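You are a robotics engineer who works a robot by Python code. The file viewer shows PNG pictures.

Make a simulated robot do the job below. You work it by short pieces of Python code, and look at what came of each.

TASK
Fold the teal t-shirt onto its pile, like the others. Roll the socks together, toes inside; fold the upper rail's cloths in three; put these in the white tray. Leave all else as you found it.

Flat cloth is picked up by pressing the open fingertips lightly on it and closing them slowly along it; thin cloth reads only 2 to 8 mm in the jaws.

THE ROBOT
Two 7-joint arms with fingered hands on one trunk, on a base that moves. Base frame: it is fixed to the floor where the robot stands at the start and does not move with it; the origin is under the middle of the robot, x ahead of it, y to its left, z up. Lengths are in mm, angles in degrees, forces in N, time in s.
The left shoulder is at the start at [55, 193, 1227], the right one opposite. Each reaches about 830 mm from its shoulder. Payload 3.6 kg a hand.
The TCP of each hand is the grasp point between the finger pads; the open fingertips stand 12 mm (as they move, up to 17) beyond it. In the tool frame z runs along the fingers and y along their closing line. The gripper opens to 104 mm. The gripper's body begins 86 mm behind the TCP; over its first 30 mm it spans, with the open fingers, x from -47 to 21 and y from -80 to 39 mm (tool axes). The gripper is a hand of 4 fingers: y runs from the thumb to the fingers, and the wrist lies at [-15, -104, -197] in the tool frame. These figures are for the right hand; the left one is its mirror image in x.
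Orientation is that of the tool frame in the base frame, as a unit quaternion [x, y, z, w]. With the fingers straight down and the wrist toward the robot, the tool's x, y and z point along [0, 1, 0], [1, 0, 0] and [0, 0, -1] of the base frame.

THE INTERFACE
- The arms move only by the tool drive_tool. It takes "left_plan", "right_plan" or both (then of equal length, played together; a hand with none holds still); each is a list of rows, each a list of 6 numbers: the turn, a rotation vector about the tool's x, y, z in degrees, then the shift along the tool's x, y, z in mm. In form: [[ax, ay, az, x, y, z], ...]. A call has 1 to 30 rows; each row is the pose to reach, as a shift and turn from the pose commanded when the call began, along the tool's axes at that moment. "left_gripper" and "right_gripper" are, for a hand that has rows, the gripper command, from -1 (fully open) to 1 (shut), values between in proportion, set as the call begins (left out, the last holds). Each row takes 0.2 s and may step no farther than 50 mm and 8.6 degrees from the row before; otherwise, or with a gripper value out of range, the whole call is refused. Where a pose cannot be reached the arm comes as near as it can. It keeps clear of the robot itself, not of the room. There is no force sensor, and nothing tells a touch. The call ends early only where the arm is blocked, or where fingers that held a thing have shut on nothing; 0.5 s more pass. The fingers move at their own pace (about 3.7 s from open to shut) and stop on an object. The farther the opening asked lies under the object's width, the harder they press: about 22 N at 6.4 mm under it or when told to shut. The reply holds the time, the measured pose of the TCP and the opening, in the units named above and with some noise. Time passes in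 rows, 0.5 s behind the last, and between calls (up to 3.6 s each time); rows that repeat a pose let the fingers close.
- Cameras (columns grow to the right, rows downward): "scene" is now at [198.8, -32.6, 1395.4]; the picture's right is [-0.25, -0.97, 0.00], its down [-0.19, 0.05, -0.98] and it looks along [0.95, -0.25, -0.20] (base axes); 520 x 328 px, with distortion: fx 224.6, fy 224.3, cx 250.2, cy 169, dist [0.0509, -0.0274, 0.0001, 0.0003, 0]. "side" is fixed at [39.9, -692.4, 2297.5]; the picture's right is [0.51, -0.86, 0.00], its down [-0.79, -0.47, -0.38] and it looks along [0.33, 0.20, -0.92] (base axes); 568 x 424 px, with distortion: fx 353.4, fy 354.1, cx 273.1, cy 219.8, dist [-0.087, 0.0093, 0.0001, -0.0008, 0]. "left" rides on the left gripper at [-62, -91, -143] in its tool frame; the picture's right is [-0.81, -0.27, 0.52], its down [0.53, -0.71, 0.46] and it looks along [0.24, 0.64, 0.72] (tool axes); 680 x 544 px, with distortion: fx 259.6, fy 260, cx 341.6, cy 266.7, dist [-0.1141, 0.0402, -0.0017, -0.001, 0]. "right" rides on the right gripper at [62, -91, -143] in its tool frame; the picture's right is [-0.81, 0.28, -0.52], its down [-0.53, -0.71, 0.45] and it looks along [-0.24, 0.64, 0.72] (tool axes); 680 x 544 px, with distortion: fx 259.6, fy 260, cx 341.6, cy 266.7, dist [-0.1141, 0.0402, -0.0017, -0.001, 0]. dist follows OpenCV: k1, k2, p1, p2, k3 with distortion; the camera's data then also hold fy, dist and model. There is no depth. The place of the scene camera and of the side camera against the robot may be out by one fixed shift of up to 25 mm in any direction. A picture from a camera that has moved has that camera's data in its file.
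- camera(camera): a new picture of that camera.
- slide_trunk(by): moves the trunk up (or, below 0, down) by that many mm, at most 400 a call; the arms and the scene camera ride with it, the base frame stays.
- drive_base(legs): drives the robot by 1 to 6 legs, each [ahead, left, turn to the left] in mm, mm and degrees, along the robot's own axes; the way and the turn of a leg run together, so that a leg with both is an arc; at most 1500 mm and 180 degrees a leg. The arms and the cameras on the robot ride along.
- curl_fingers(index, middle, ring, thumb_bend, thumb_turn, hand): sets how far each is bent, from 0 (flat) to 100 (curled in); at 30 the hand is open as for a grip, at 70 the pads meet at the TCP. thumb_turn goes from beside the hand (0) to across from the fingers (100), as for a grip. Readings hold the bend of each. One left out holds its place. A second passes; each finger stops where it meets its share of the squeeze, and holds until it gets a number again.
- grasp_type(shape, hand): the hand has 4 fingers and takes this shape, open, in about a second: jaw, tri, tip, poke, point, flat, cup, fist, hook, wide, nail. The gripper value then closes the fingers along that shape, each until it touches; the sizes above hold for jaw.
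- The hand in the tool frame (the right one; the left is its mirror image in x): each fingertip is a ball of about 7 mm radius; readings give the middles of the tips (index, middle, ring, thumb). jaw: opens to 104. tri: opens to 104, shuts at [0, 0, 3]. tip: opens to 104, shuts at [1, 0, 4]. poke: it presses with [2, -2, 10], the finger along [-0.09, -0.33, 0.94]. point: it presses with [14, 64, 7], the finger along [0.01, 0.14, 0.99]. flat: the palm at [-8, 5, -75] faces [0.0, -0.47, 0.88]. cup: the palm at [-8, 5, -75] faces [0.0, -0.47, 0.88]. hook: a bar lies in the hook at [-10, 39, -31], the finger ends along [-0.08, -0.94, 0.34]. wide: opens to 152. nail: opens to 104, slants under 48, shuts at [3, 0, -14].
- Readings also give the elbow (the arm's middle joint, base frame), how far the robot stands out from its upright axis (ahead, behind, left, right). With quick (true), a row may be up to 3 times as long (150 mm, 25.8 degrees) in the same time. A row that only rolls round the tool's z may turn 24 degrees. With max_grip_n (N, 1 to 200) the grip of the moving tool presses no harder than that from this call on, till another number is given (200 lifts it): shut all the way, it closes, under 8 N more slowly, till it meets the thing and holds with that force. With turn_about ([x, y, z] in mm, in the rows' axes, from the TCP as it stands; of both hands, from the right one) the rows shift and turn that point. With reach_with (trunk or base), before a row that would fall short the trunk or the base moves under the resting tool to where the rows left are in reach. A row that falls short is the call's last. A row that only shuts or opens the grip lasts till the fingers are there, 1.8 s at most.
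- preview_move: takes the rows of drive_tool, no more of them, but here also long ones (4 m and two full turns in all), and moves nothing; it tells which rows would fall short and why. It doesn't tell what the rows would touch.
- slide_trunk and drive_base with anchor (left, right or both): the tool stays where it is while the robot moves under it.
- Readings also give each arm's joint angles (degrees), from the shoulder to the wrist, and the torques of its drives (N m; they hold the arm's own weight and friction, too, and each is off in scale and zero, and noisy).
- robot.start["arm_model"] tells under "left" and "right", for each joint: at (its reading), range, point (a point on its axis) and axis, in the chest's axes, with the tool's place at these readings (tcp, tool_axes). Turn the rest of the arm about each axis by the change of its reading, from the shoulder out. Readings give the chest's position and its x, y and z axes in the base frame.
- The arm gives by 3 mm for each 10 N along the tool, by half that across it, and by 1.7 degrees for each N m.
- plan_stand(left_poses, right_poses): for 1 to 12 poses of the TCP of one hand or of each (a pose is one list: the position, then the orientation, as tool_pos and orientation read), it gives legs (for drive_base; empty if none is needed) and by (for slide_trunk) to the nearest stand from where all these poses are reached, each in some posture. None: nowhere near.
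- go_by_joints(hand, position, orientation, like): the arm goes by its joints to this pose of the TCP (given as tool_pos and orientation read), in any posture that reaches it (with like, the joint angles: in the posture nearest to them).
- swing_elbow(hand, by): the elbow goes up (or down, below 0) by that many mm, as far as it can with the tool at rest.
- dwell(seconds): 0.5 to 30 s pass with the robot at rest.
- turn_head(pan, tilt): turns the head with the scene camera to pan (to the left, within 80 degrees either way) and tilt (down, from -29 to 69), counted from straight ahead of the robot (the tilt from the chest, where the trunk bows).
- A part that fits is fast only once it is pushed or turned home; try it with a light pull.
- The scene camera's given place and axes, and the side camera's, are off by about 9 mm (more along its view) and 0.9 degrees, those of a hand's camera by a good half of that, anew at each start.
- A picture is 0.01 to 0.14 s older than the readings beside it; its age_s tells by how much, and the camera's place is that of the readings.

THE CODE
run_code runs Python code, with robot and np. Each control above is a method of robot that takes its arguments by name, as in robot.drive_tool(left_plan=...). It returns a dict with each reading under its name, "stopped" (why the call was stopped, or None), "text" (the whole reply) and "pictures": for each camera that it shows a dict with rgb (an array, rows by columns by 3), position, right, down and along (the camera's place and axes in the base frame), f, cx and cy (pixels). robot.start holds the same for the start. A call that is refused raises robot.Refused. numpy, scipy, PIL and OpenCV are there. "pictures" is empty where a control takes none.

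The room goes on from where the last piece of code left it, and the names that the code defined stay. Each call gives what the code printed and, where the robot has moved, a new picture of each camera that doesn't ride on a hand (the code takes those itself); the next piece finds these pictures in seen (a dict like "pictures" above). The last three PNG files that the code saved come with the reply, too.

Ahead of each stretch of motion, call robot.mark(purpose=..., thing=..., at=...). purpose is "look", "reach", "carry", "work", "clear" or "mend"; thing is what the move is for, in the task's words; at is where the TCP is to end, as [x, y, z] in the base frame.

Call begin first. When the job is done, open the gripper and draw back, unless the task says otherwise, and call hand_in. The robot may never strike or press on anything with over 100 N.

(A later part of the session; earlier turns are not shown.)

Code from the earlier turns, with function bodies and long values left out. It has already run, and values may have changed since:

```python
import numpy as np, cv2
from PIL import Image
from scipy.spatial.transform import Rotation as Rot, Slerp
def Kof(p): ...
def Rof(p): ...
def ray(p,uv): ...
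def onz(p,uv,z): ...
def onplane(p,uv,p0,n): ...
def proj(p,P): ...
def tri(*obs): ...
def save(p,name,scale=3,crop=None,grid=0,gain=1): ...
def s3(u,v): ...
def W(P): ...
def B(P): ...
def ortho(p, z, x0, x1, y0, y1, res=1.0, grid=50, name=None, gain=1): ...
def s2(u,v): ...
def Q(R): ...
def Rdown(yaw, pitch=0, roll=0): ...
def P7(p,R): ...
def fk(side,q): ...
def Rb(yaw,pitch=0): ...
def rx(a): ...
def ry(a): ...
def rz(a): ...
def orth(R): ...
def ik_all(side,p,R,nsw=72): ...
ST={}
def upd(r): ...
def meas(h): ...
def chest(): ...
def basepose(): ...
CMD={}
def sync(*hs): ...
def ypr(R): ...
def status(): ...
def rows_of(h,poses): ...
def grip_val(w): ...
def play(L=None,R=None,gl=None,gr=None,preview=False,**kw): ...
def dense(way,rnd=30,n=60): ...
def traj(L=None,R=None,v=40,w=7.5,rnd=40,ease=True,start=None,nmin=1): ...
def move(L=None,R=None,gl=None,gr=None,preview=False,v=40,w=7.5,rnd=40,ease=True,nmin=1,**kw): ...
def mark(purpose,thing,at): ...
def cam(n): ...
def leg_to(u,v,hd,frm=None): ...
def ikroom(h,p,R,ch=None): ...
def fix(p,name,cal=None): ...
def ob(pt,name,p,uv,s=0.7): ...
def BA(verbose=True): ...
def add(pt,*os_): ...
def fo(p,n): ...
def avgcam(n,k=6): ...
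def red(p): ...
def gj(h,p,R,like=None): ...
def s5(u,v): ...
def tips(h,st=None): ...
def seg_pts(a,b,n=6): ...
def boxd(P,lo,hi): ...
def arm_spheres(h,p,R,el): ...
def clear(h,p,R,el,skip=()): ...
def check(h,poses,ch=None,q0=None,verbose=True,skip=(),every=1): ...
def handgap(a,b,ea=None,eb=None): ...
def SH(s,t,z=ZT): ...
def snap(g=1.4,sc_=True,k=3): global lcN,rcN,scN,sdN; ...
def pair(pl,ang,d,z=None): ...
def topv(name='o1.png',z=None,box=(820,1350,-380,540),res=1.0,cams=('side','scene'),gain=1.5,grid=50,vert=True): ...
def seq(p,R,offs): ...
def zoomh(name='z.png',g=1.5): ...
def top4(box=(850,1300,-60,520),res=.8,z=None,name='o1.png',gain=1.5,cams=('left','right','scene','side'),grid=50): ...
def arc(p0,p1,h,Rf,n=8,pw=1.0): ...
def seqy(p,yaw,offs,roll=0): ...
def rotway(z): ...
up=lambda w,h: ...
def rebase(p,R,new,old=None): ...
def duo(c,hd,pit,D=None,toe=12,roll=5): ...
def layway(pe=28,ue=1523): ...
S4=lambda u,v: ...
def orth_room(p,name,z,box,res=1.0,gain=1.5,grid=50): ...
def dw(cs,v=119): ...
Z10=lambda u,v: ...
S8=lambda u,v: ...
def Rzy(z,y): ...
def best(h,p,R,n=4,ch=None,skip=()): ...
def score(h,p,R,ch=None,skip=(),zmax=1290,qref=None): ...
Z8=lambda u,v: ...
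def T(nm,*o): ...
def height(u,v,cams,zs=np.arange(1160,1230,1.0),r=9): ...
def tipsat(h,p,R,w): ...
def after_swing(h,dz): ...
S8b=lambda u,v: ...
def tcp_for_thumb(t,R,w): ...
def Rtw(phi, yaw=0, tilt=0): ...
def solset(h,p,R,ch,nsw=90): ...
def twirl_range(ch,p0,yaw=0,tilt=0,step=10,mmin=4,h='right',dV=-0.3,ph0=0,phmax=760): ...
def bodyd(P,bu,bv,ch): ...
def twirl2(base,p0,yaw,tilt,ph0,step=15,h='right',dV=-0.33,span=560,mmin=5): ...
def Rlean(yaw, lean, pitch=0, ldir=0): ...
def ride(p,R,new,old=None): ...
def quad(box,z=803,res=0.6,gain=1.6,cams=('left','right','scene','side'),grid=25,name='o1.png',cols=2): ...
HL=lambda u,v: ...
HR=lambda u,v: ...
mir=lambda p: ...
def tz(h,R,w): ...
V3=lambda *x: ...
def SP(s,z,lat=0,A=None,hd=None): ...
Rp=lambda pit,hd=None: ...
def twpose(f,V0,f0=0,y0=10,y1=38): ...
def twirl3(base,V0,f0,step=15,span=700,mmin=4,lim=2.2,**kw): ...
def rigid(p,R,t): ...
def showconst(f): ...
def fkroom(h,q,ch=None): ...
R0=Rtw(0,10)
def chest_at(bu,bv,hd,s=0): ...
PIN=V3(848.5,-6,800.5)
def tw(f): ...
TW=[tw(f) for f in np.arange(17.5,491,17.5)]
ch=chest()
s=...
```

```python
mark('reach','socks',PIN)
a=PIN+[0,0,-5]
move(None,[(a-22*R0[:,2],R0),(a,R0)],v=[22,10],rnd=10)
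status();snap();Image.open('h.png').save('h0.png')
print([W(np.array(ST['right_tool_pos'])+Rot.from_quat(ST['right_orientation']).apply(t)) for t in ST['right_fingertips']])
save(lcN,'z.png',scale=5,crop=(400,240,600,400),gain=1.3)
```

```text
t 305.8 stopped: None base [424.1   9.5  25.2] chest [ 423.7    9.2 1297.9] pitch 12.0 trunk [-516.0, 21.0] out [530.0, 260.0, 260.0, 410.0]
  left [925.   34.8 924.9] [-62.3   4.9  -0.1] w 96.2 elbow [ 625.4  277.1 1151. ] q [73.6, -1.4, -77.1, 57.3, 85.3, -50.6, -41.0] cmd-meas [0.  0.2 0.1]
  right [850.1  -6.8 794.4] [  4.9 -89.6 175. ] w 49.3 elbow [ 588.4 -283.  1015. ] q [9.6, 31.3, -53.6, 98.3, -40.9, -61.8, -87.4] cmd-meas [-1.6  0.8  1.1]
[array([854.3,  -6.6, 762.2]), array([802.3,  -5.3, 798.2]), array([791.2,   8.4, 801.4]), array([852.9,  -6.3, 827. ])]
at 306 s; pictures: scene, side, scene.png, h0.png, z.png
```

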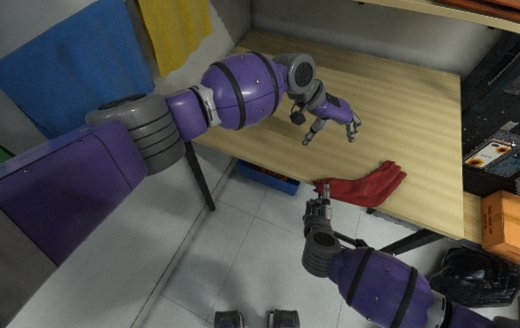

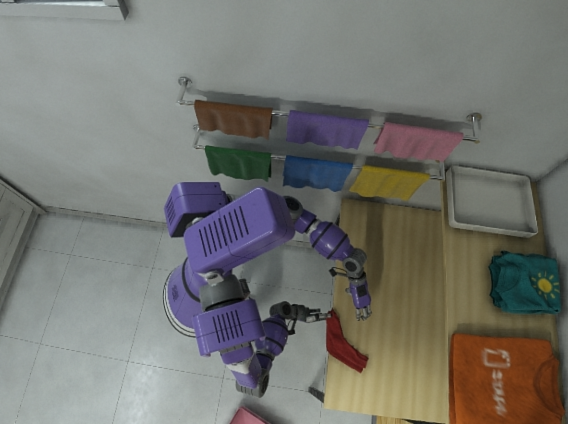

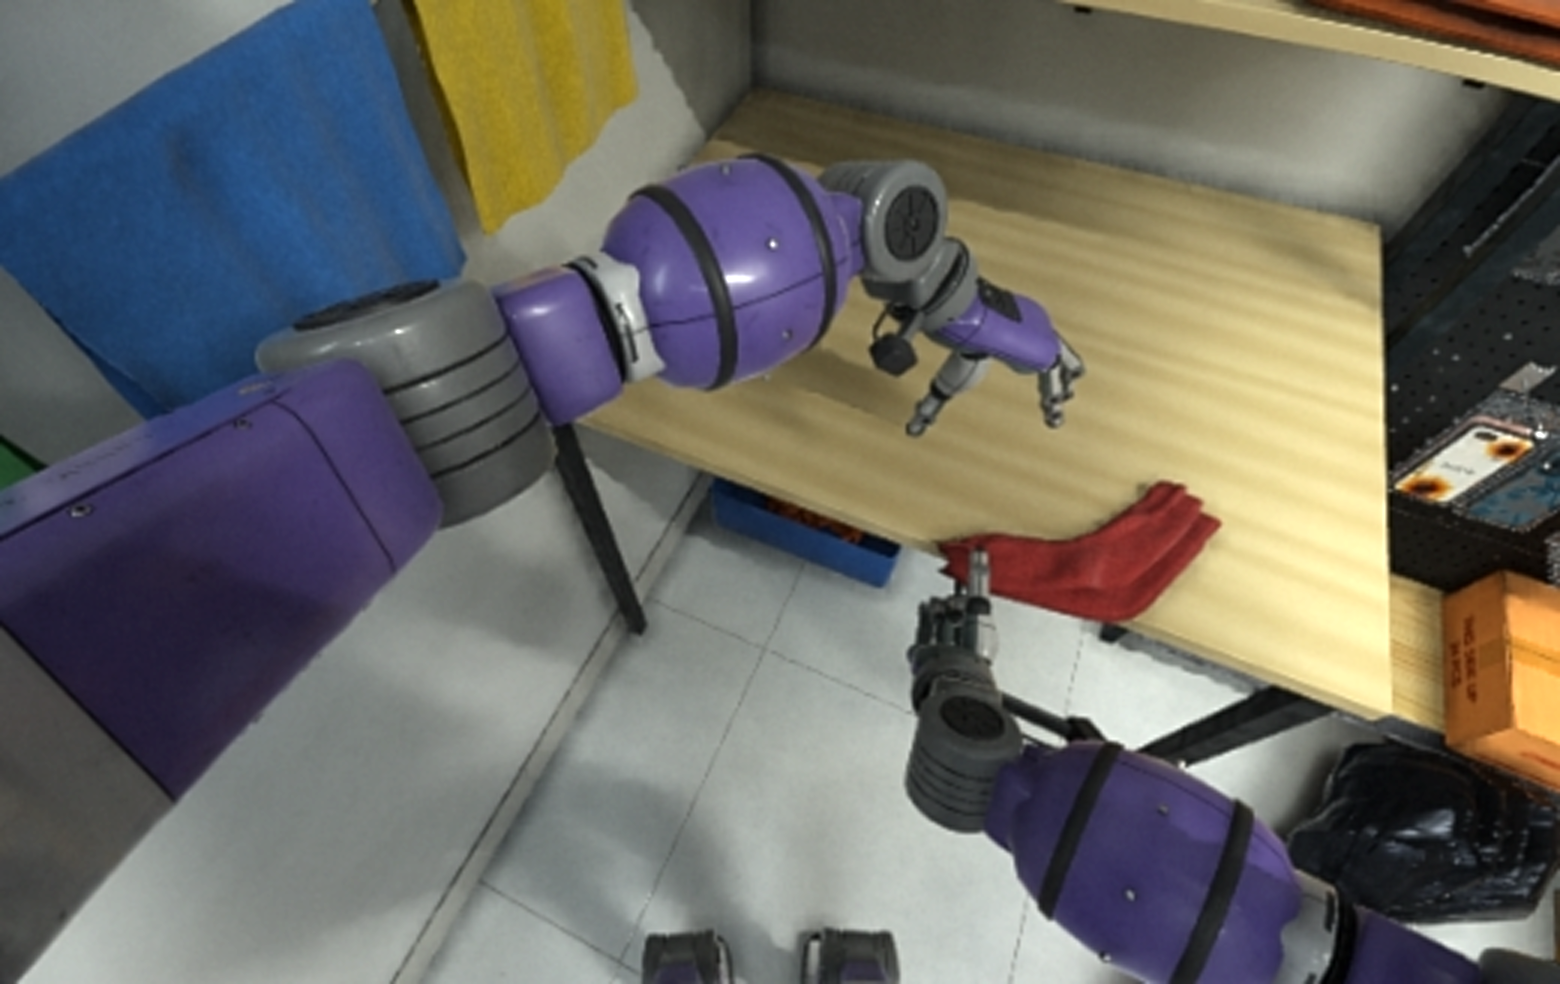

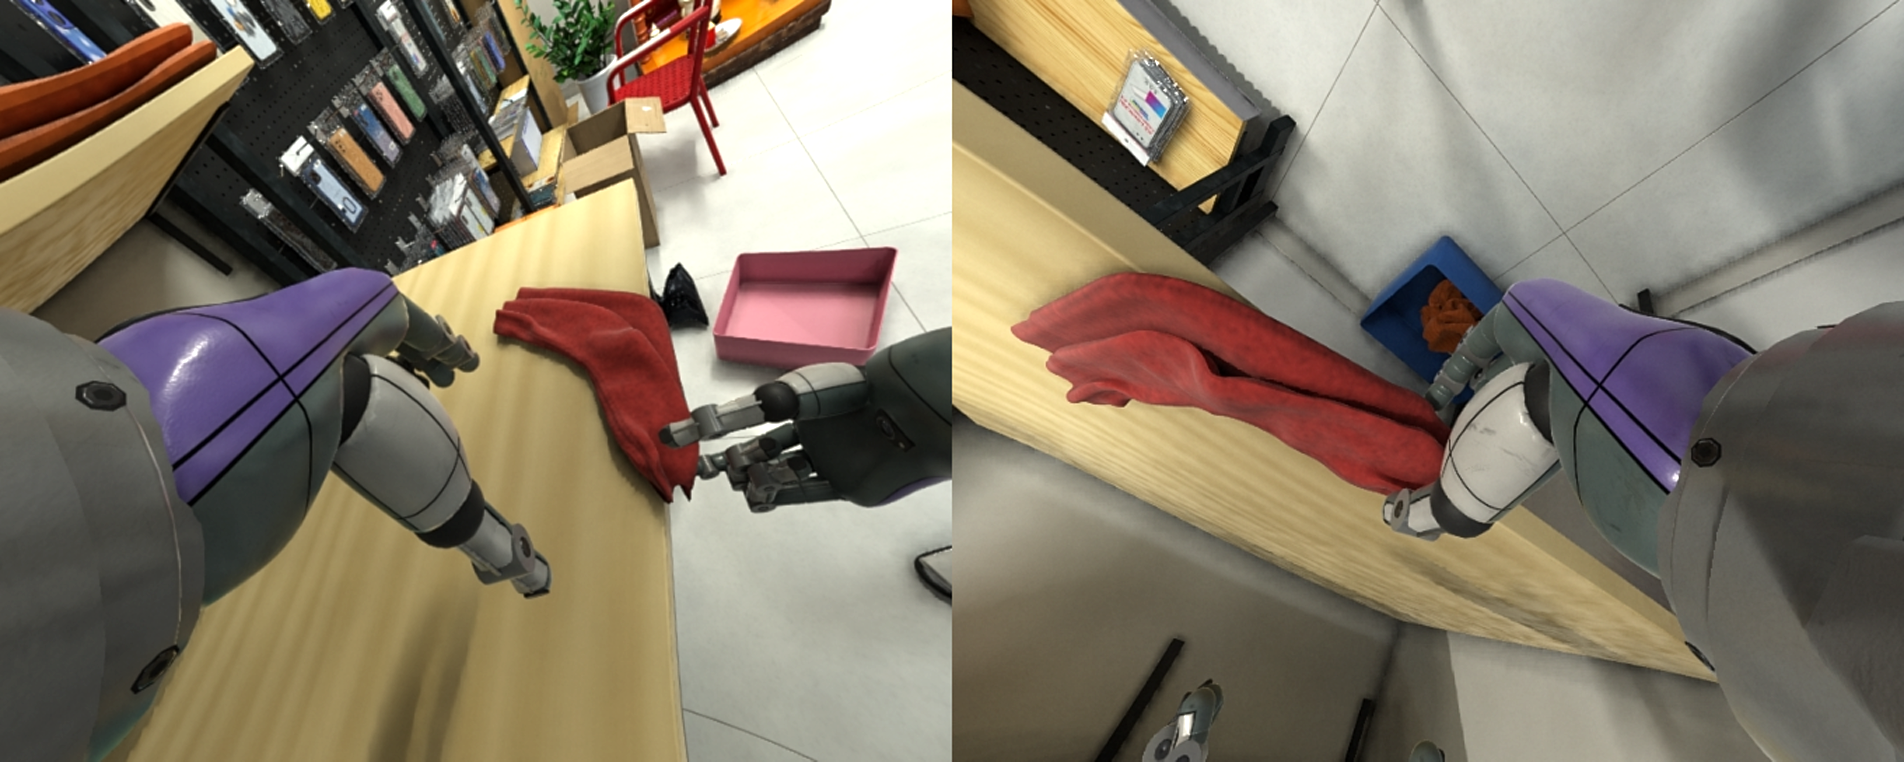

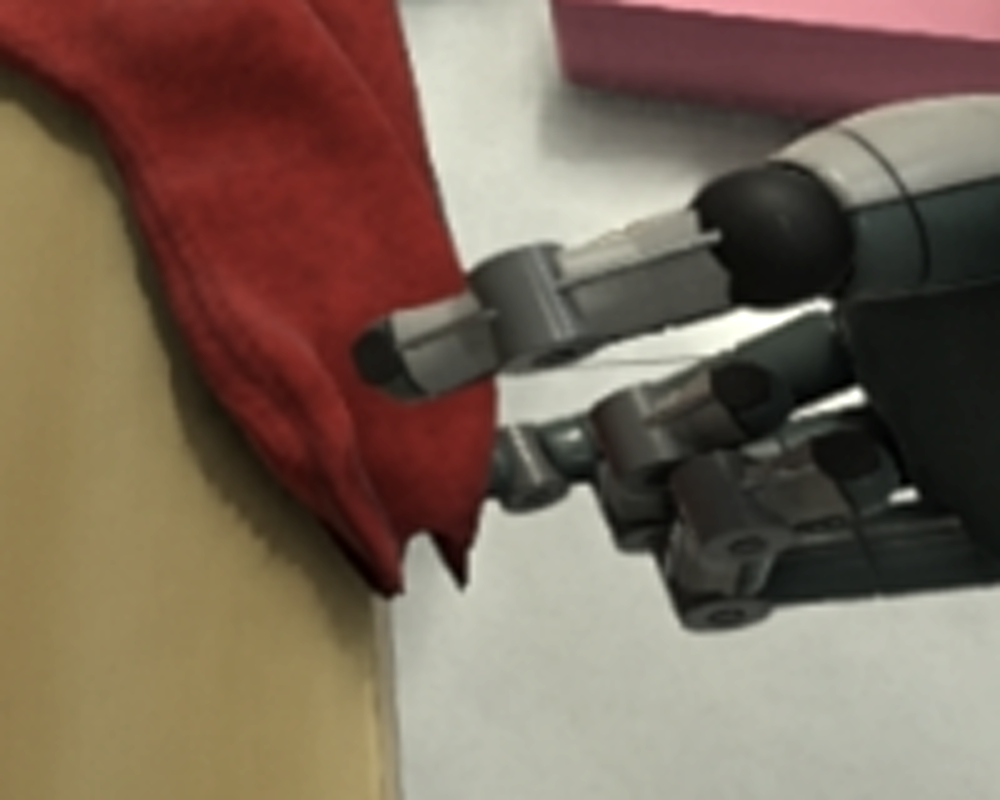

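```python
sync('right');p,R=CMD['right']
PIN=V3(848.5,-6,801)
play(None,[(p+(PIN-p)*t,R0) for t in(.3,.6,.8,1,1,1,1,1,1)],gr=1)
status();snap()
print([W(np.array(ST['right_tool_pos'])+Rot.from_quat(ST['right_orientation']).apply(t)) for t in ST['right_fingertips']])
save(lcN,'z.png',scale=5,crop=(400,240,600,400),gain=1.3)
```

```text
t 308.0 stopped: None base [424.1   9.5  25.2] chest [ 423.7    9.3 1297.9] pitch 12.0 trunk [-516.0, 21.0] out [530.0, 260.0, 260.0, 410.0]
  left [925.   34.8 924.9] [-62.3   4.9  -0.1] w 96.2 elbow [ 625.4  277.1 1151. ] q [73.6, -1.4, -77.1, 57.3, 85.3, -50.6, -41.0] cmd-meas [0.  0.2 0.1]
  right [848.7  -6.2 801. ] [-96.4 -89.8  73.7] w 0.0 elbow [ 589.4 -285.6 1016. ] q [9.5, 31.8, -53.4, 100.3, -39.5, -63.0, -89.0] cmd-meas [-0.2  0.2  0. ]
[array([853.1,  -7.4, 797.1]), array([801. ,  -4.7, 805.1]), array([789.9,   9. , 808.4]), array([853.1,  -5.4, 812.7])]
at 308 s; pictures: scene, side, h.png, scene.png, z.png
```

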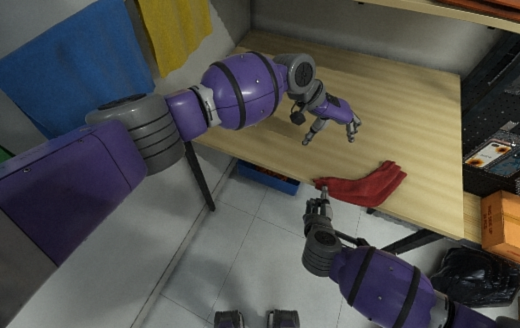

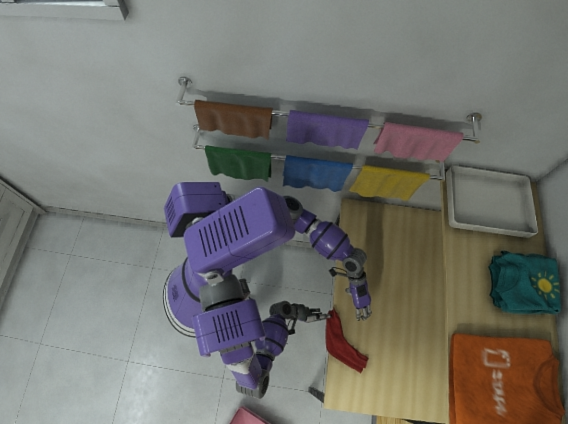

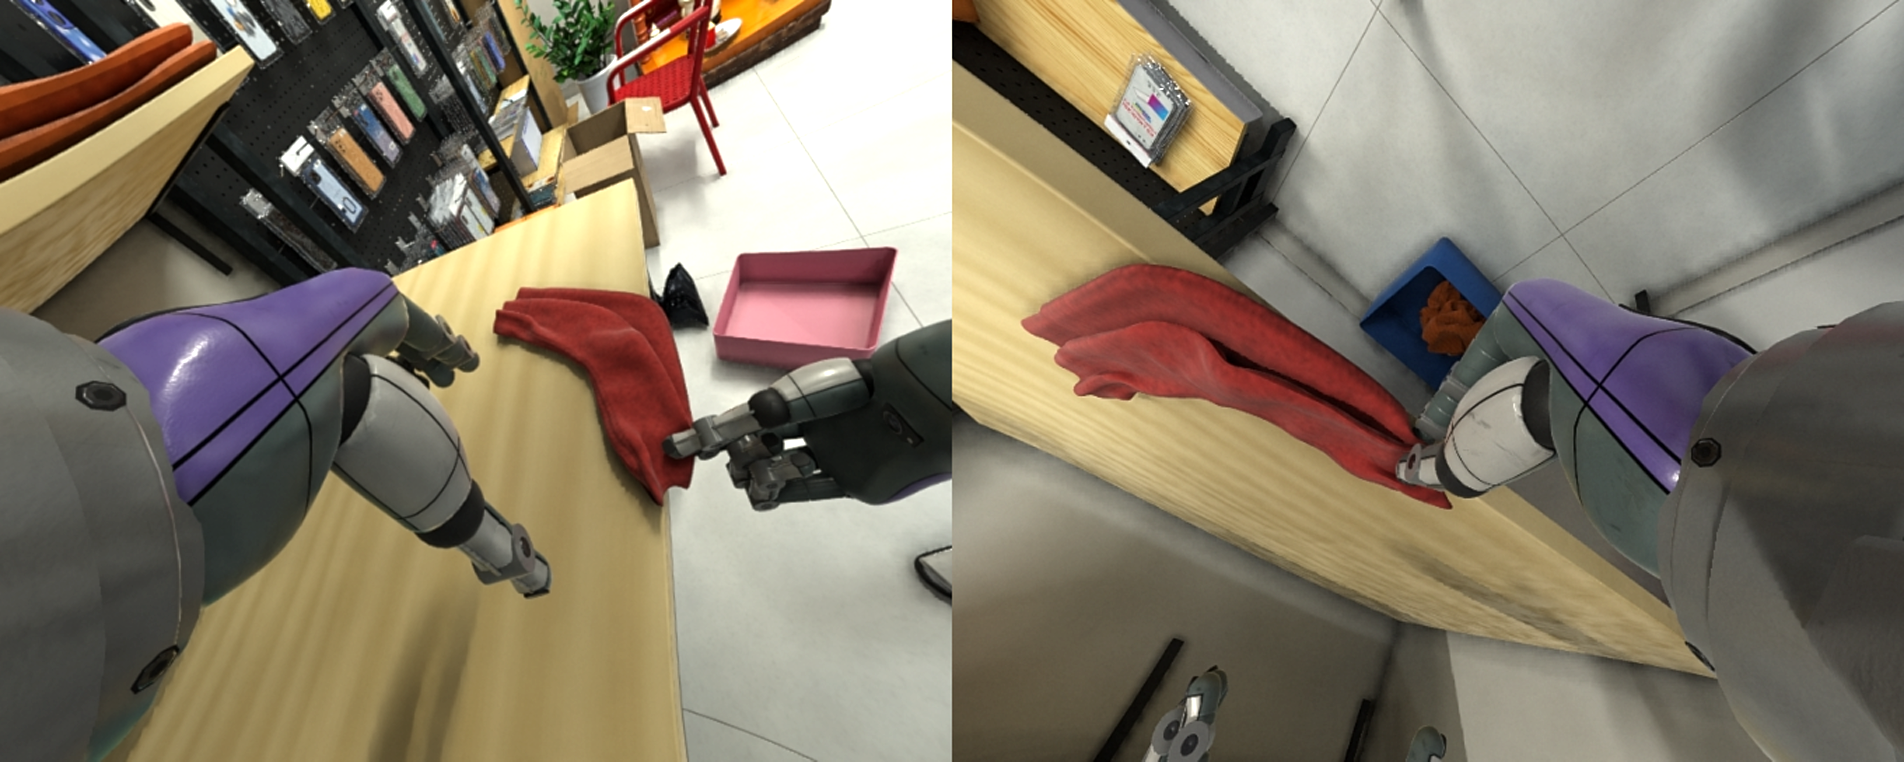

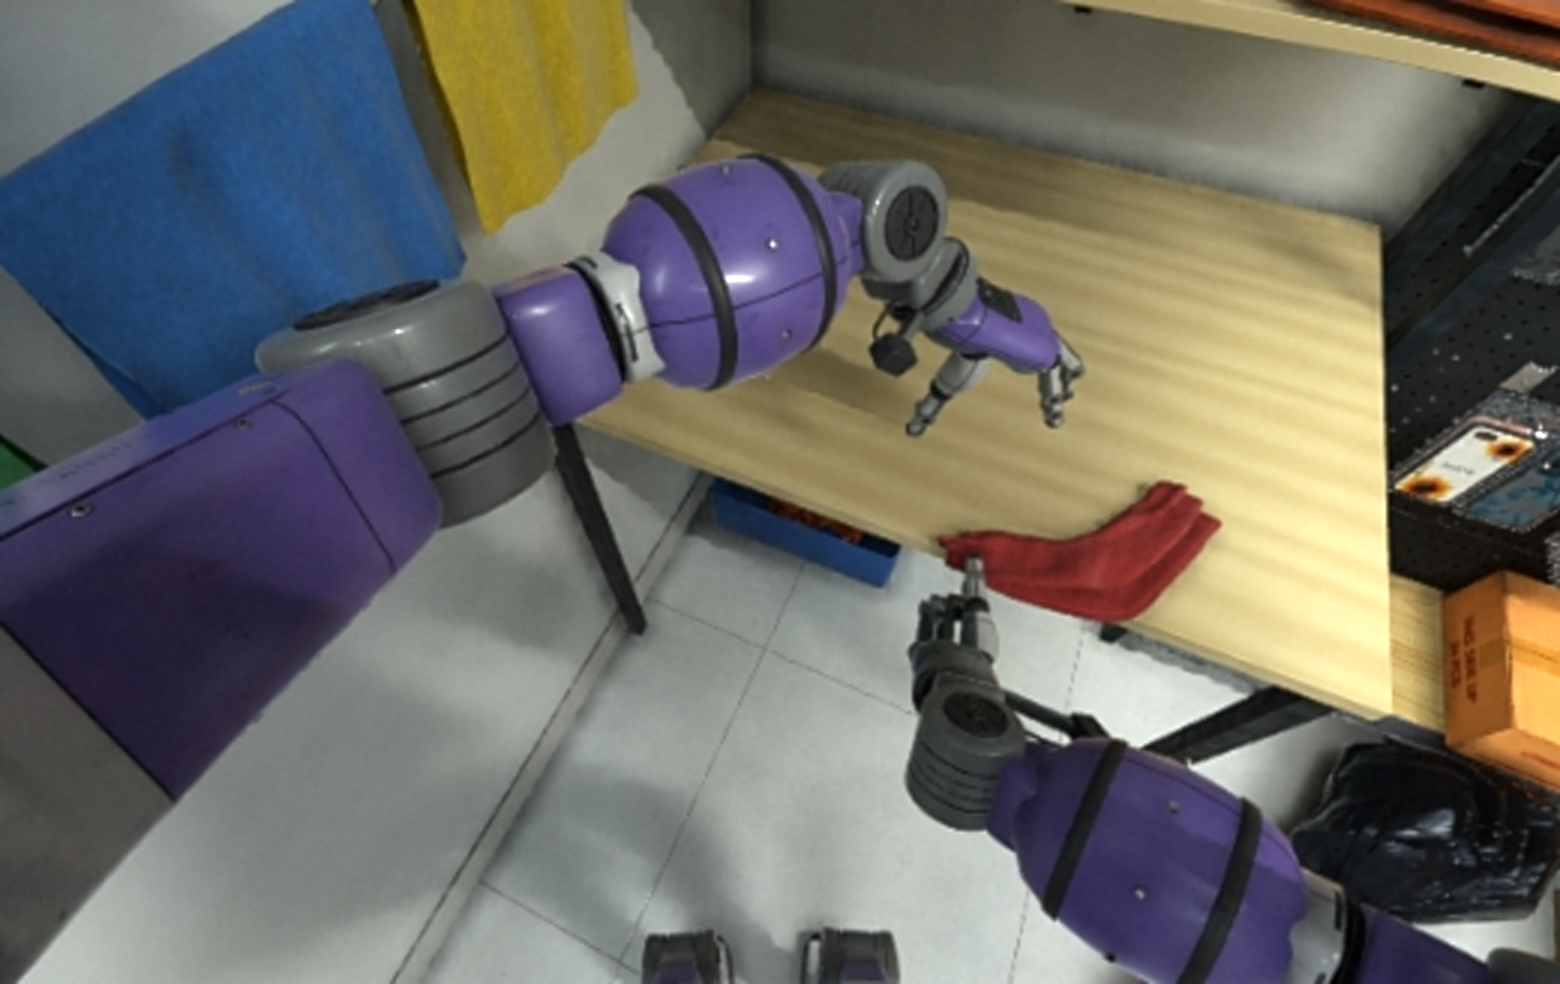

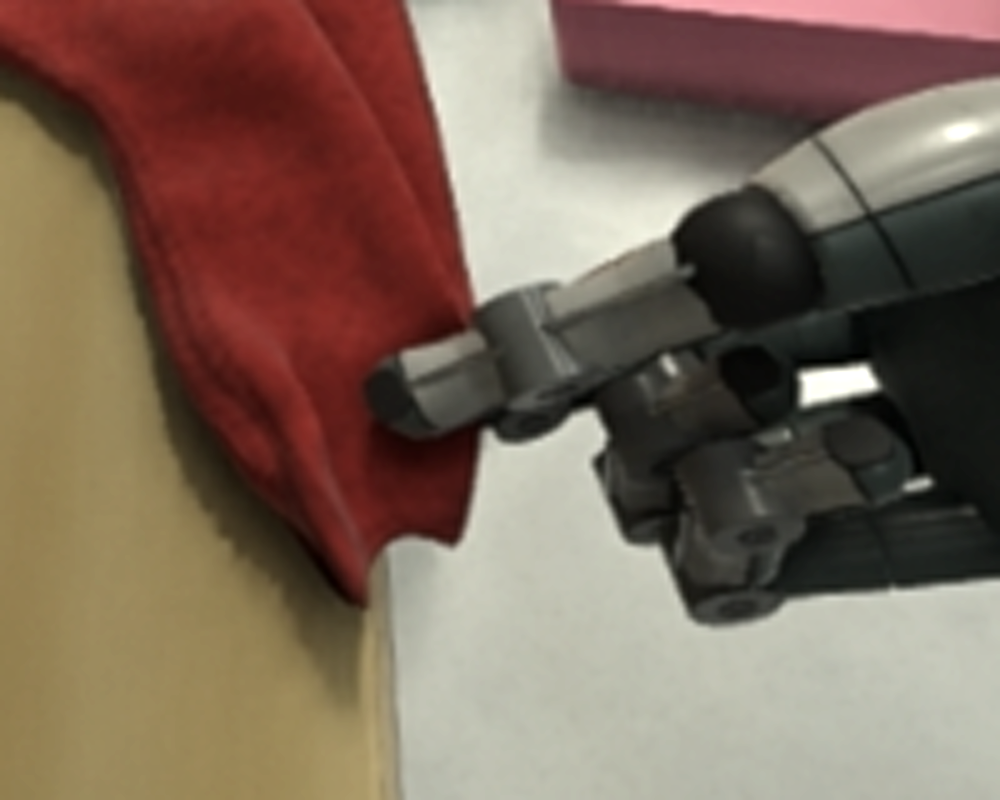

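```python
p=avgcam('right',8)
save(p,'z.png',scale=8,crop=(250,240,400,380),gain=1.8)
print(ST['right_bend'],ST['right_fingertips'])
# joint-space crossing
def sols(p,R,nsw=360):
    c,Rc=chest(); s,d=ik_all('right',Rc.T@(p-c),Rc.T@R,nsw=nsw); s[:,7:10]=s[:,7:10]@Rc.T+c; return s
def jdev(q0,q1,f0,f1,n=8):
    out=[]
    for t in np.linspace(0,1,n+1):
        p,R=fkroom('right',q0+(q1-q0)*t);pt,Rt=tw(f0+(f1-f0)*t)
        out.append(np.r_[p-pt,np.degrees(np.arccos(np.clip(R[:,2]@Rt[:,2],-1,1)))])
    return np.array(out)
for f0,f1 in((0,70),(20,70),(30,65),(35,70),(40,75),(45,70)):
    s0=sols(*tw(f0));s0=s0[s0[:,5]<0];q0=s0[np.abs(s0[:,7]-595).argmin()]
    s1=sols(*tw(f1));s1=s1[(s1[:,5]>3)&(s1[:,4]<60)&(s1[:,4]>-120)]
    sc=[np.linalg.norm(jdev(q0[:7],q[:7],f0,f1,2)[1][:3]) for q in s1];j=int(np.argmin(sc))
    print(f0,f1,q0.round(),s1[j].round(),jdev(q0[:7],s1[j,:7],f0,f1,2)[1])
```

```text
[68.0, 93.0, 95.0, 70.0, 100.0] [[1.9, 3.9, 4.1], [-9.7, -4.1, -46.8], [-25.1, -7.4, -55.4], [0.0, -11.7, 4.4]]
0 70 [  11.   33.  -55.  100.  -39.  -64.  -88.  595. -286. 1017.   44.] [ -14.   14.   -6.   94.  -38.   18.  -61.  457. -271. 1010.   37.] [  9.3  44.7 -15.1   2.3]
20 70 [   7.   38.  -52.  103.  -42.  -49.  -68.  595. -317. 1034.   41.] [ -14.   16.   -7.   94.  -33.   17.  -65.  461. -276. 1011.   39.] [  2.6  42.  -12.5   4.8]
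30 65 [   6.   41.  -52.  103.  -47.  -42.  -54.  596. -330. 1043.   41.] [ -14.   17.   -9.   96.  -35.   12.  -67.  463. -281. 1013.   40.] [-0.8 37.4 -9.7  5.1]
35 70 [   5.   42.  -51.  103.  -51.  -38.  -47.  594. -335. 1046.   41.] [ -14.   16.   -7.   94.  -33.   17.  -65.  461. -276. 1011.   39.] [ -1.6  39.  -13.    6.3]
40 75 [   5.   43.  -51.  102.  -57.  -36.  -37.  597. -339. 1050.   42.] [ -14.   14.   -5.   92.  -34.   23.  -61.  458. -268. 1008.   37.] [ -1.3  42.8 -15.6   7.5]
45 70 [   4.   44.  -51.  102.  -63.  -33.  -27.  595. -343. 1052.   42.] [ -14.   15.   -6.   94.  -36.   18.  -63.  459. -274. 1010.   38.] [ -3.4  37.  -16.    7.2]
at 308 s; pictures: z.png
```

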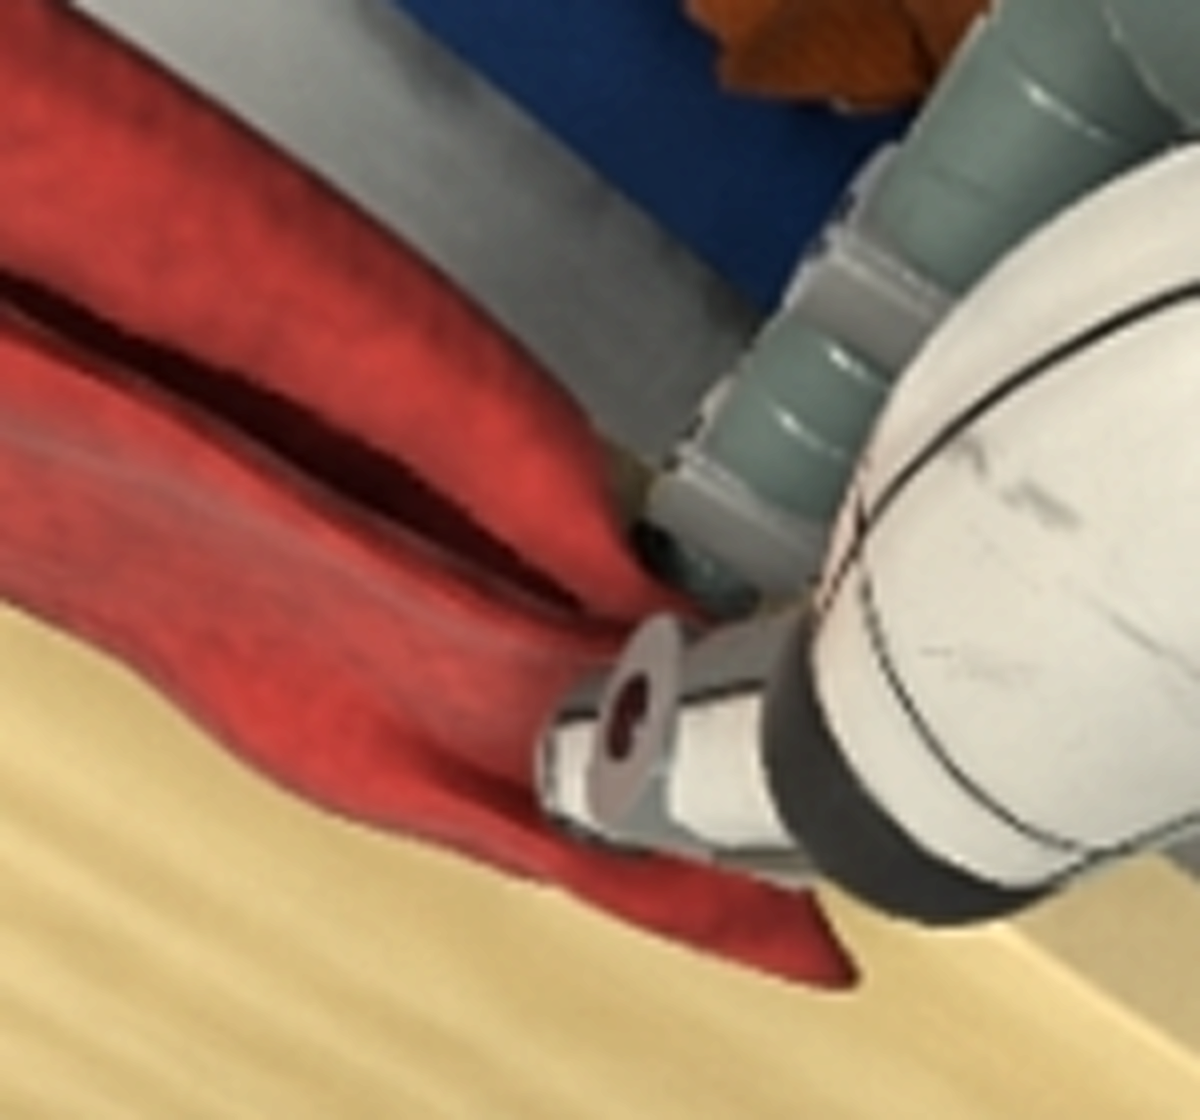

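```python
def tw(f):
    V=np.interp(f,[0,90,180,270,360,490],[-6,-18,-34,-54,-78,-104])
    z=np.interp(f,[0,45,90,180,270,360,490],[801,815,821,826,828,830,832])
    U=np.interp(f,[0,270,490],[848.5,849,846]);yaw=np.interp(f,[0,270,490],[10,13,36])
    R=Rtw(f,yaw)
    return V3(U,V,z)+R[:,1]*np.interp(f,[0,60],[0,4]),R
mark('work','socks',tw(490)[0])
play(None,[tw(f) for f in(6,18,31,42)]);status()
e=W(ST['right_elbow']);s=sols(*tw(42));s=s[(s[:,5]<0)&(s[:,10]>15)];print(s[np.argsort(s[:,7])][::6].round())
```

```text
Traceback (most recent call last):
  File "code153", line 8, in <module>
    play(None,[tw(f) for f in(6,18,31,42)]);status()
    ~~~~^^^^^^^^^^^^^^^^^^^^^^^^^^^^^^^^^^^
Refused: row 2 steps farther than a row can; nothing moved
at 308 s; pictures: scene, side
```

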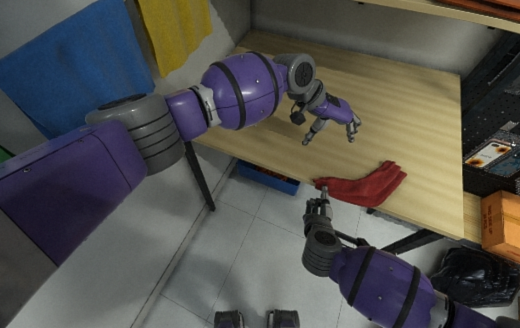

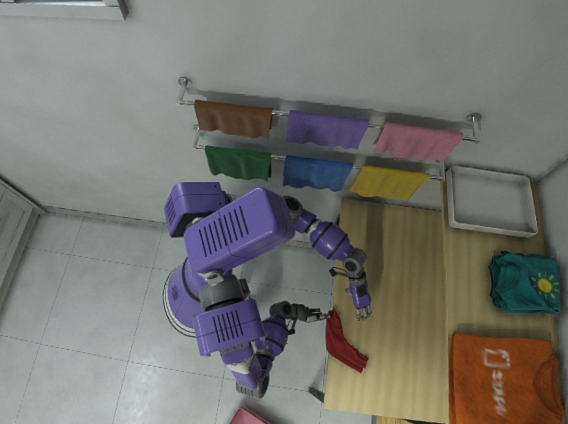

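```python
play(None,[tw(f) for f in(4,11,19,27,35,42)]);status()
e=W(ST['right_elbow']);s=sols(*tw(42));s=s[(s[:,5]<0)&(s[:,10]>15)];print(s[np.argsort(s[:,7])][::6].round())
snap();save(lcN,'z.png',scale=5,crop=(400,240,600,400),gain=1.3)
```

```text
t 310.0 stopped: None base [424.1   9.5  25.2] chest [ 423.7    9.3 1297.9] pitch 12.0 trunk [-516.0, 21.0] out [530.0, 260.0, 260.0, 450.0]
  left [924.9  35.  924.9] [-62.3   4.9  -0.1] w 96.2 elbow [ 625.4  277.1 1151. ] q [73.6, -1.4, -77.1, 57.3, 85.3, -50.6, -41.0] cmd-meas [0.1 0.  0.1]
  right [848.5  -9.6 812.3] [100.3 -48.  -90. ] w 0.0 elbow [ 557.3 -333.9 1038. ] q [-2.8, 37.4, -38.8, 102.4, -57.4, -27.4, -42.6] cmd-meas [-0.3 -0.2 -0.3]
[[ -15.    8.   -5.  102.   27.  -12. -155.  436. -245. 1006.   17.]
 [ -15.   13.   -9.  102.    7.  -10. -131.  449. -263. 1008.   36.]
 [ -14.   17.  -14.  102.  -16.  -11. -104.  464. -279. 1012.   40.]
 [ -13.   22.  -18.  102.  -34.  -13.  -82.  481. -294. 1015.   42.]
 [ -11.   26.  -23.  102.  -45.  -16.  -67.  499. -307. 1020.   42.]
 [  -9.   30.  -28.  102.  -52.  -19.  -57.  517. -318. 1025.   42.]
 [  -6.   34.  -33.  102.  -55.  -23.  -49.  537. -327. 1031.   42.]
 [  -3.   37.  -39.  102.  -58.  -27.  -42.  558. -334. 1038.   42.]
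 [   1.   41.  -45.  102.  -58.  -31.  -37.  579. -339. 1045.   42.]
 [   6.   44.  -52.  102.  -59.  -36.  -33.  600. -341. 1052.   42.]
 [  11.   46.  -60.  102.  -58.  -40.  -29.  621. -341. 1060.   42.]
 [  17.   48.  -68.  102.  -58.  -44.  -25.  642. -338. 1067.   42.]
 [  23.   50.  -77.  102.  -57.  -48.  -21.  662. -333. 1075.   42.]
 [  30.   50.  -87.  102.  -55.  -52.  -18.  682. -326. 1083.   42.]
 [  37.   50.  -96.  102.  -54.  -56.  -14.  701. -317. 1091.   42.]
 [  44.   49. -105.  102.  -52.  -60.  -11.  719. -306. 1099.   42.]
 [  51.   48. -114.  102.  -50.  -64.   -7.  735. -293. 1107.   33.]
 [  56.   46. -122.  102.  -48.  -67.   -4.  750. -278. 1114.   25.]
 [  62.   43. -130.  102.  -46.  -71.   -0.  763. -261. 1122.   17.]]
at 310 s; pictures: scene, side, h.png, scene.png, z.png
```

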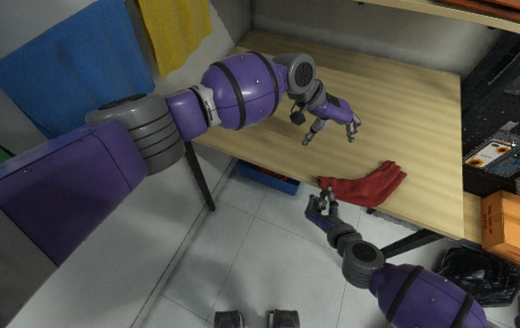

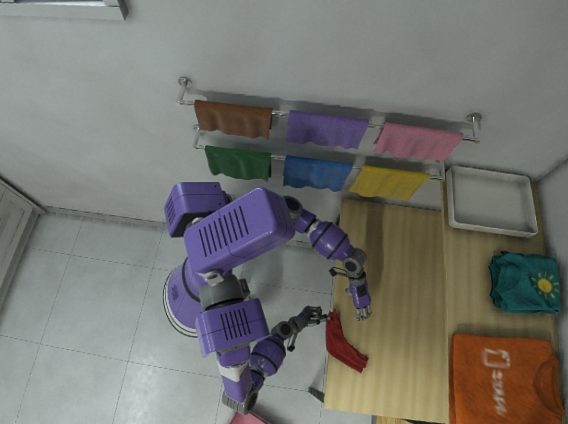

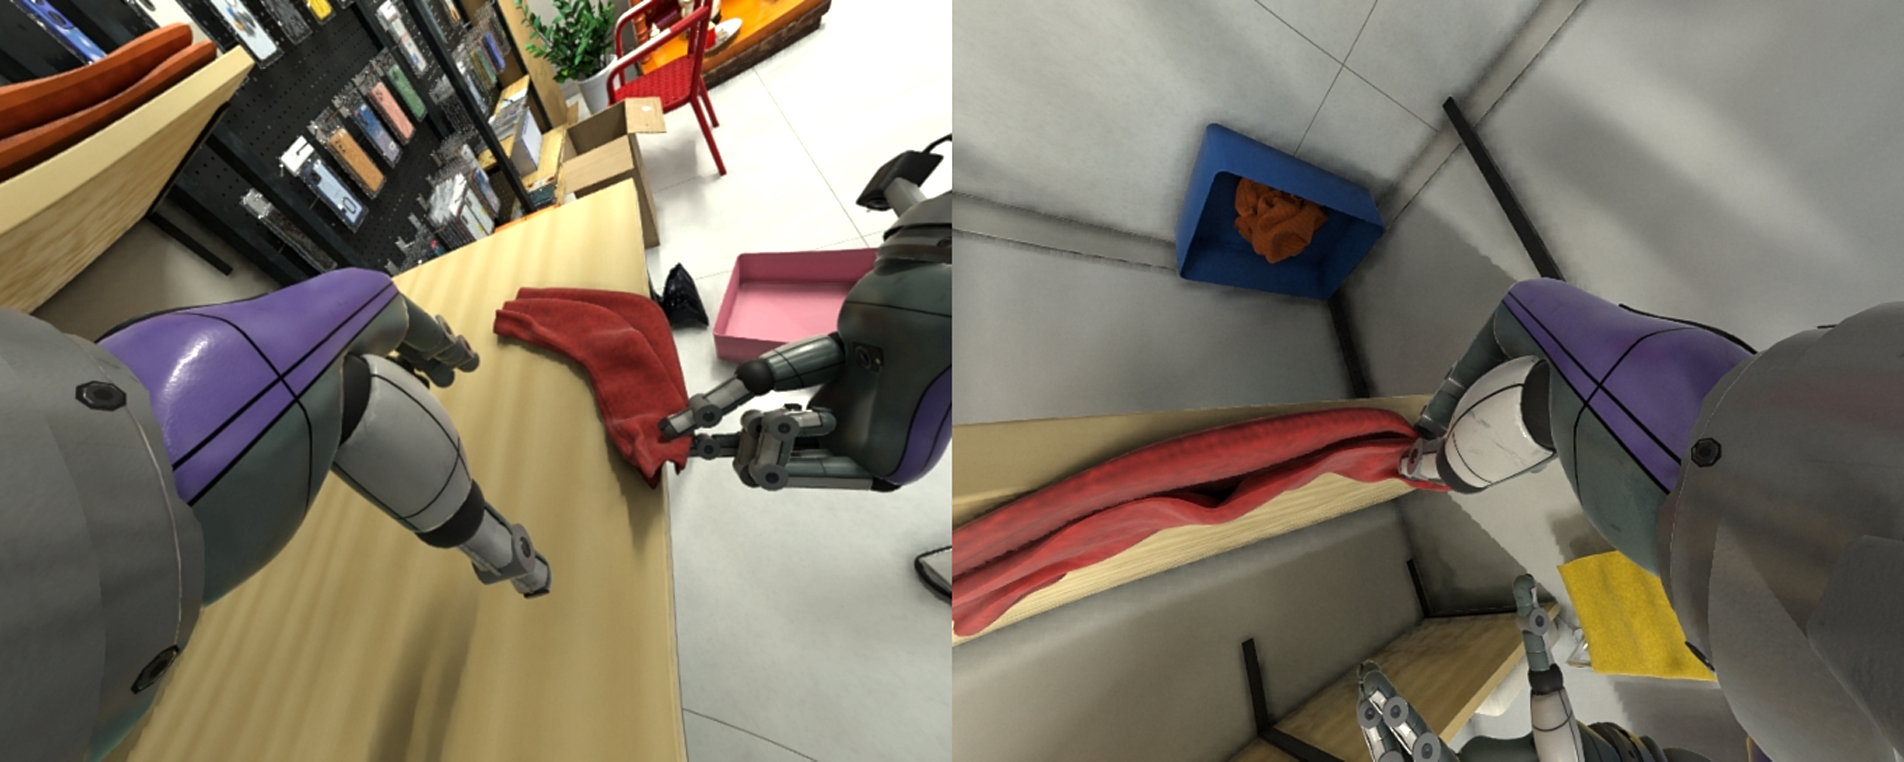

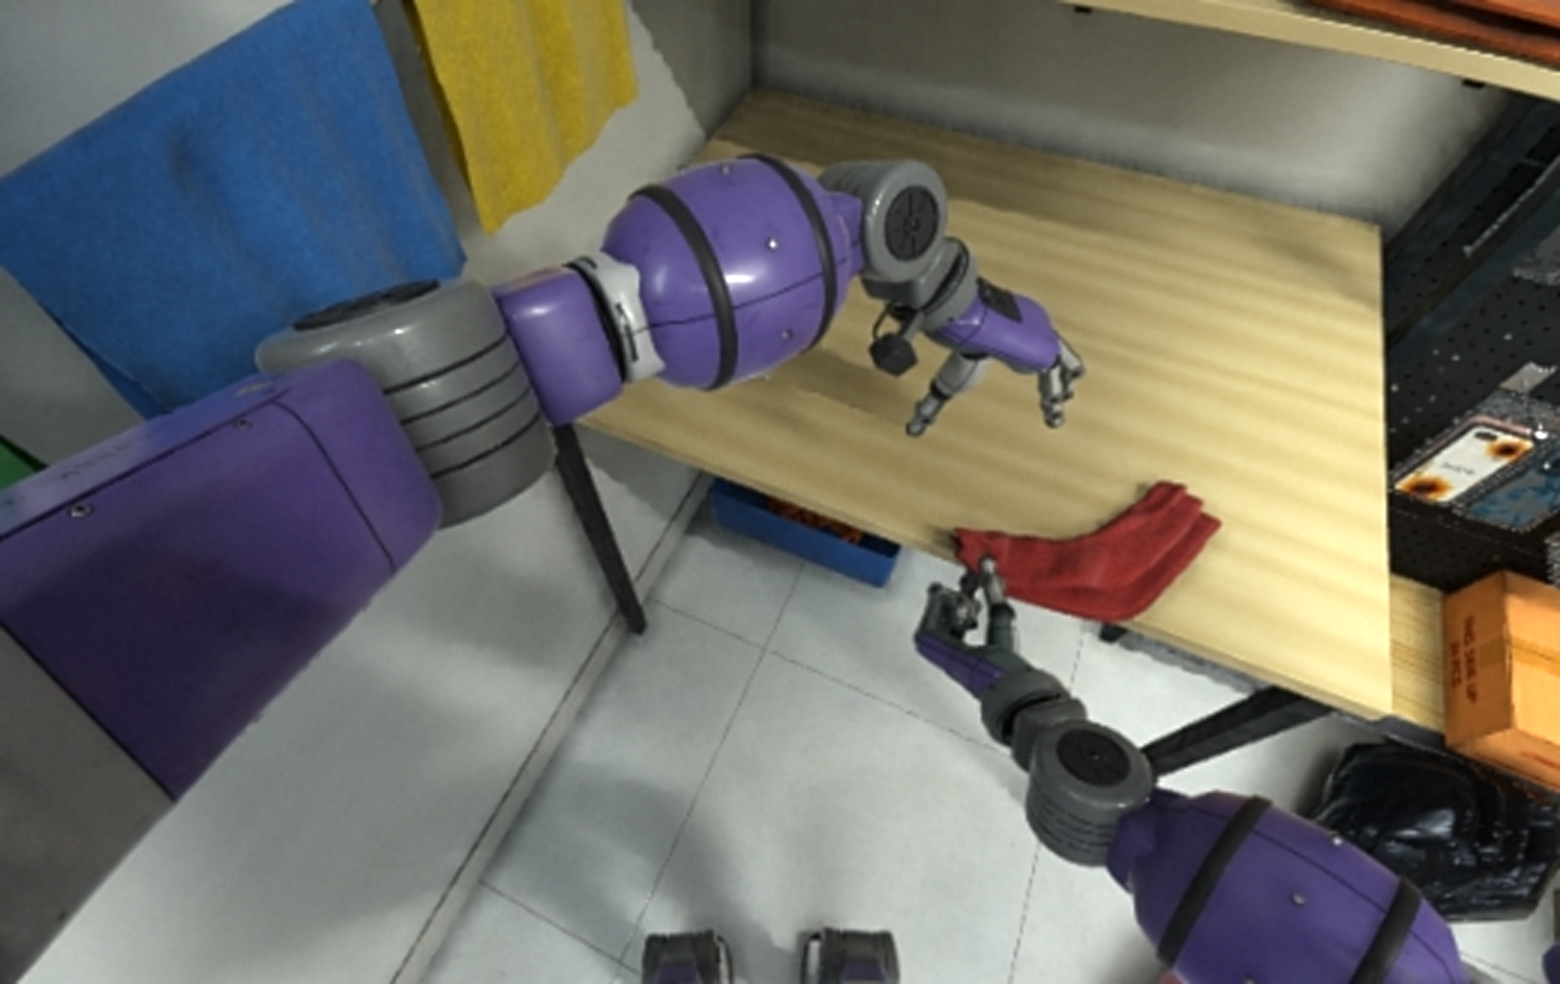

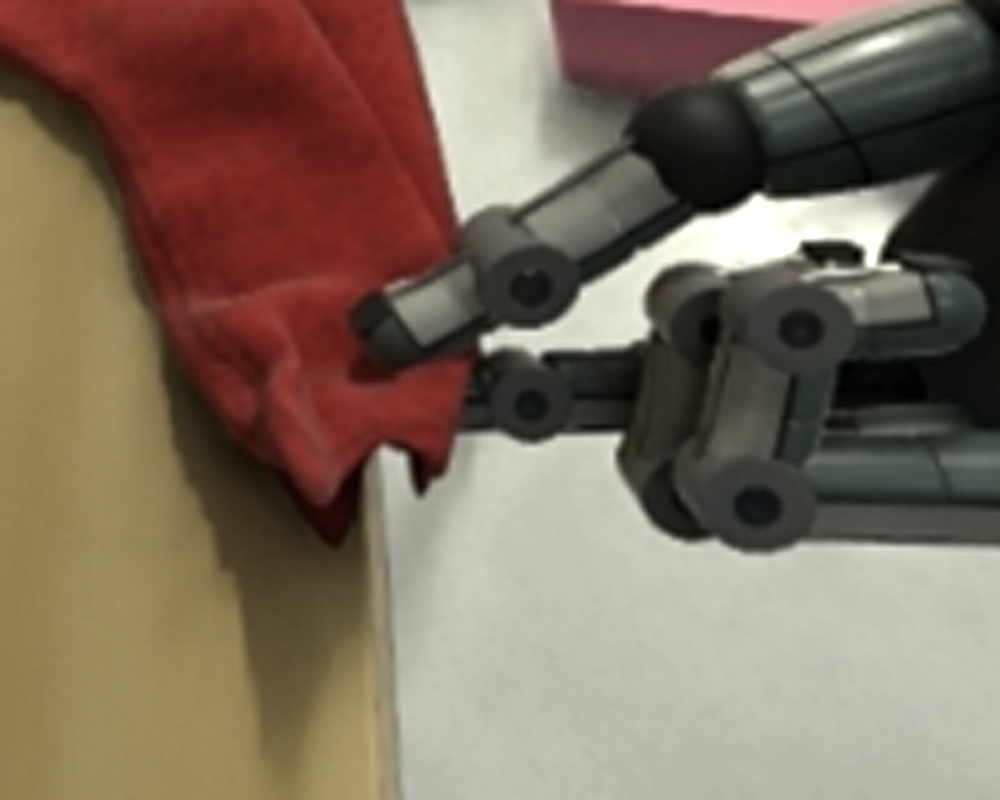

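```python
upd(robot.swing_elbow(hand='right',by=-30));status()
play(None,[tw(f) for f in np.arange(50,491,8)][:30],preview=True)
play(None,[tw(f) for f in np.arange(50,491,16)],preview=True)
```

```text
t 311.6 stopped: None base [424.1   9.5  25.2] chest [ 423.1    8.9 1298.9] pitch 11.8 trunk [-516.0, 21.0] out [530.0, 260.0, 260.0, 350.0]
  left [924.9  34.9 924.5] [-62.1   4.9  -0.1] w 96.2 elbow [ 625.   276.2 1152. ] q [73.3, -1.6, -77.1, 56.7, 85.5, -50.6, -41.5] cmd-meas [0.1 0.1 0.5]
  right [848.5  -9.7 812. ] [100.3 -48.  -90. ] w 0.0 elbow [ 471.5 -285.  1013. ] q [-13.4, 18.9, -15.4, 102.0, -24.4, -11.2, -94.2] cmd-meas [-0.2 -0.1 -0. ]
every row is in reach
right fingertips at the last pose, as now bent (base frame): [[270.0, -813.0, 829.0], [240.0, -758.0, 820.0], [240.0, -749.0, 805.0], [282.0, -805.0, 830.0]]
every row is in reach
right fingertips at the last pose, as now bent (base frame): [[241.0, -814.0, 836.0], [181.0, -791.0, 841.0], [170.0, -796.0, 854.0], [234.0, -825.0, 830.0]]
at 312 s; pictures: scene, side
```

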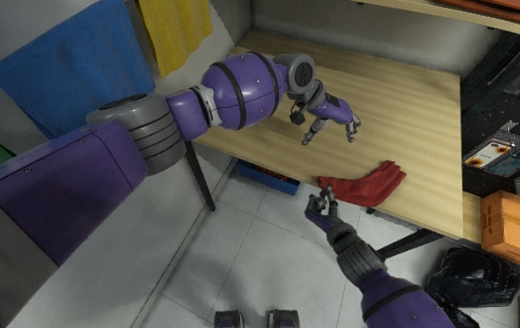

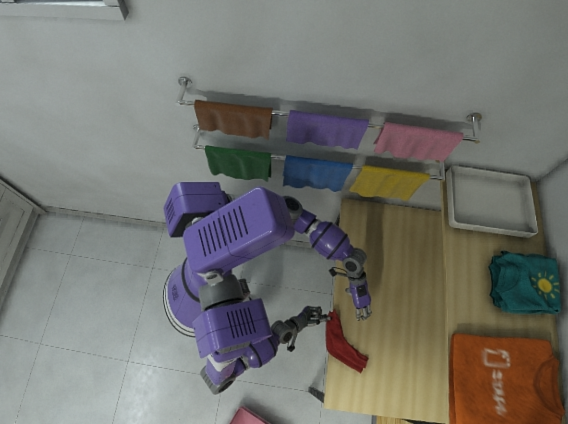

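```python
play(None,[tw(f) for f in list(np.arange(47,200,8))+[204]]);status()
snap();save(lcN,'z.png',scale=5,crop=(380,190,580,370),gain=1.3)
```

```text
t 316.8 stopped: None base [424.1   9.5  25.2] chest [ 423.8    9.3 1297.8] pitch 12.0 trunk [-516.0, 21.0] out [530.0, 260.0, 260.0, 260.0]
  left [925.   34.8 925. ] [-62.3   4.9  -0.1] w 96.2 elbow [ 625.4  277.1 1151. ] q [73.6, -1.4, -77.1, 57.3, 85.3, -50.6, -41.0] cmd-meas [0.  0.2 0. ]
  right [849.3 -40.1 831.4] [-77.   66.1  89.1] w 0.0 elbow [ 536.5 -145.3  981. ] q [9.8, 0.4, -13.5, 38.4, 35.2, 94.7, 4.8] cmd-meas [-0.1 -0.9 -1.2]
at 317 s; pictures: scene, side, h.png, scene.png, z.png
```

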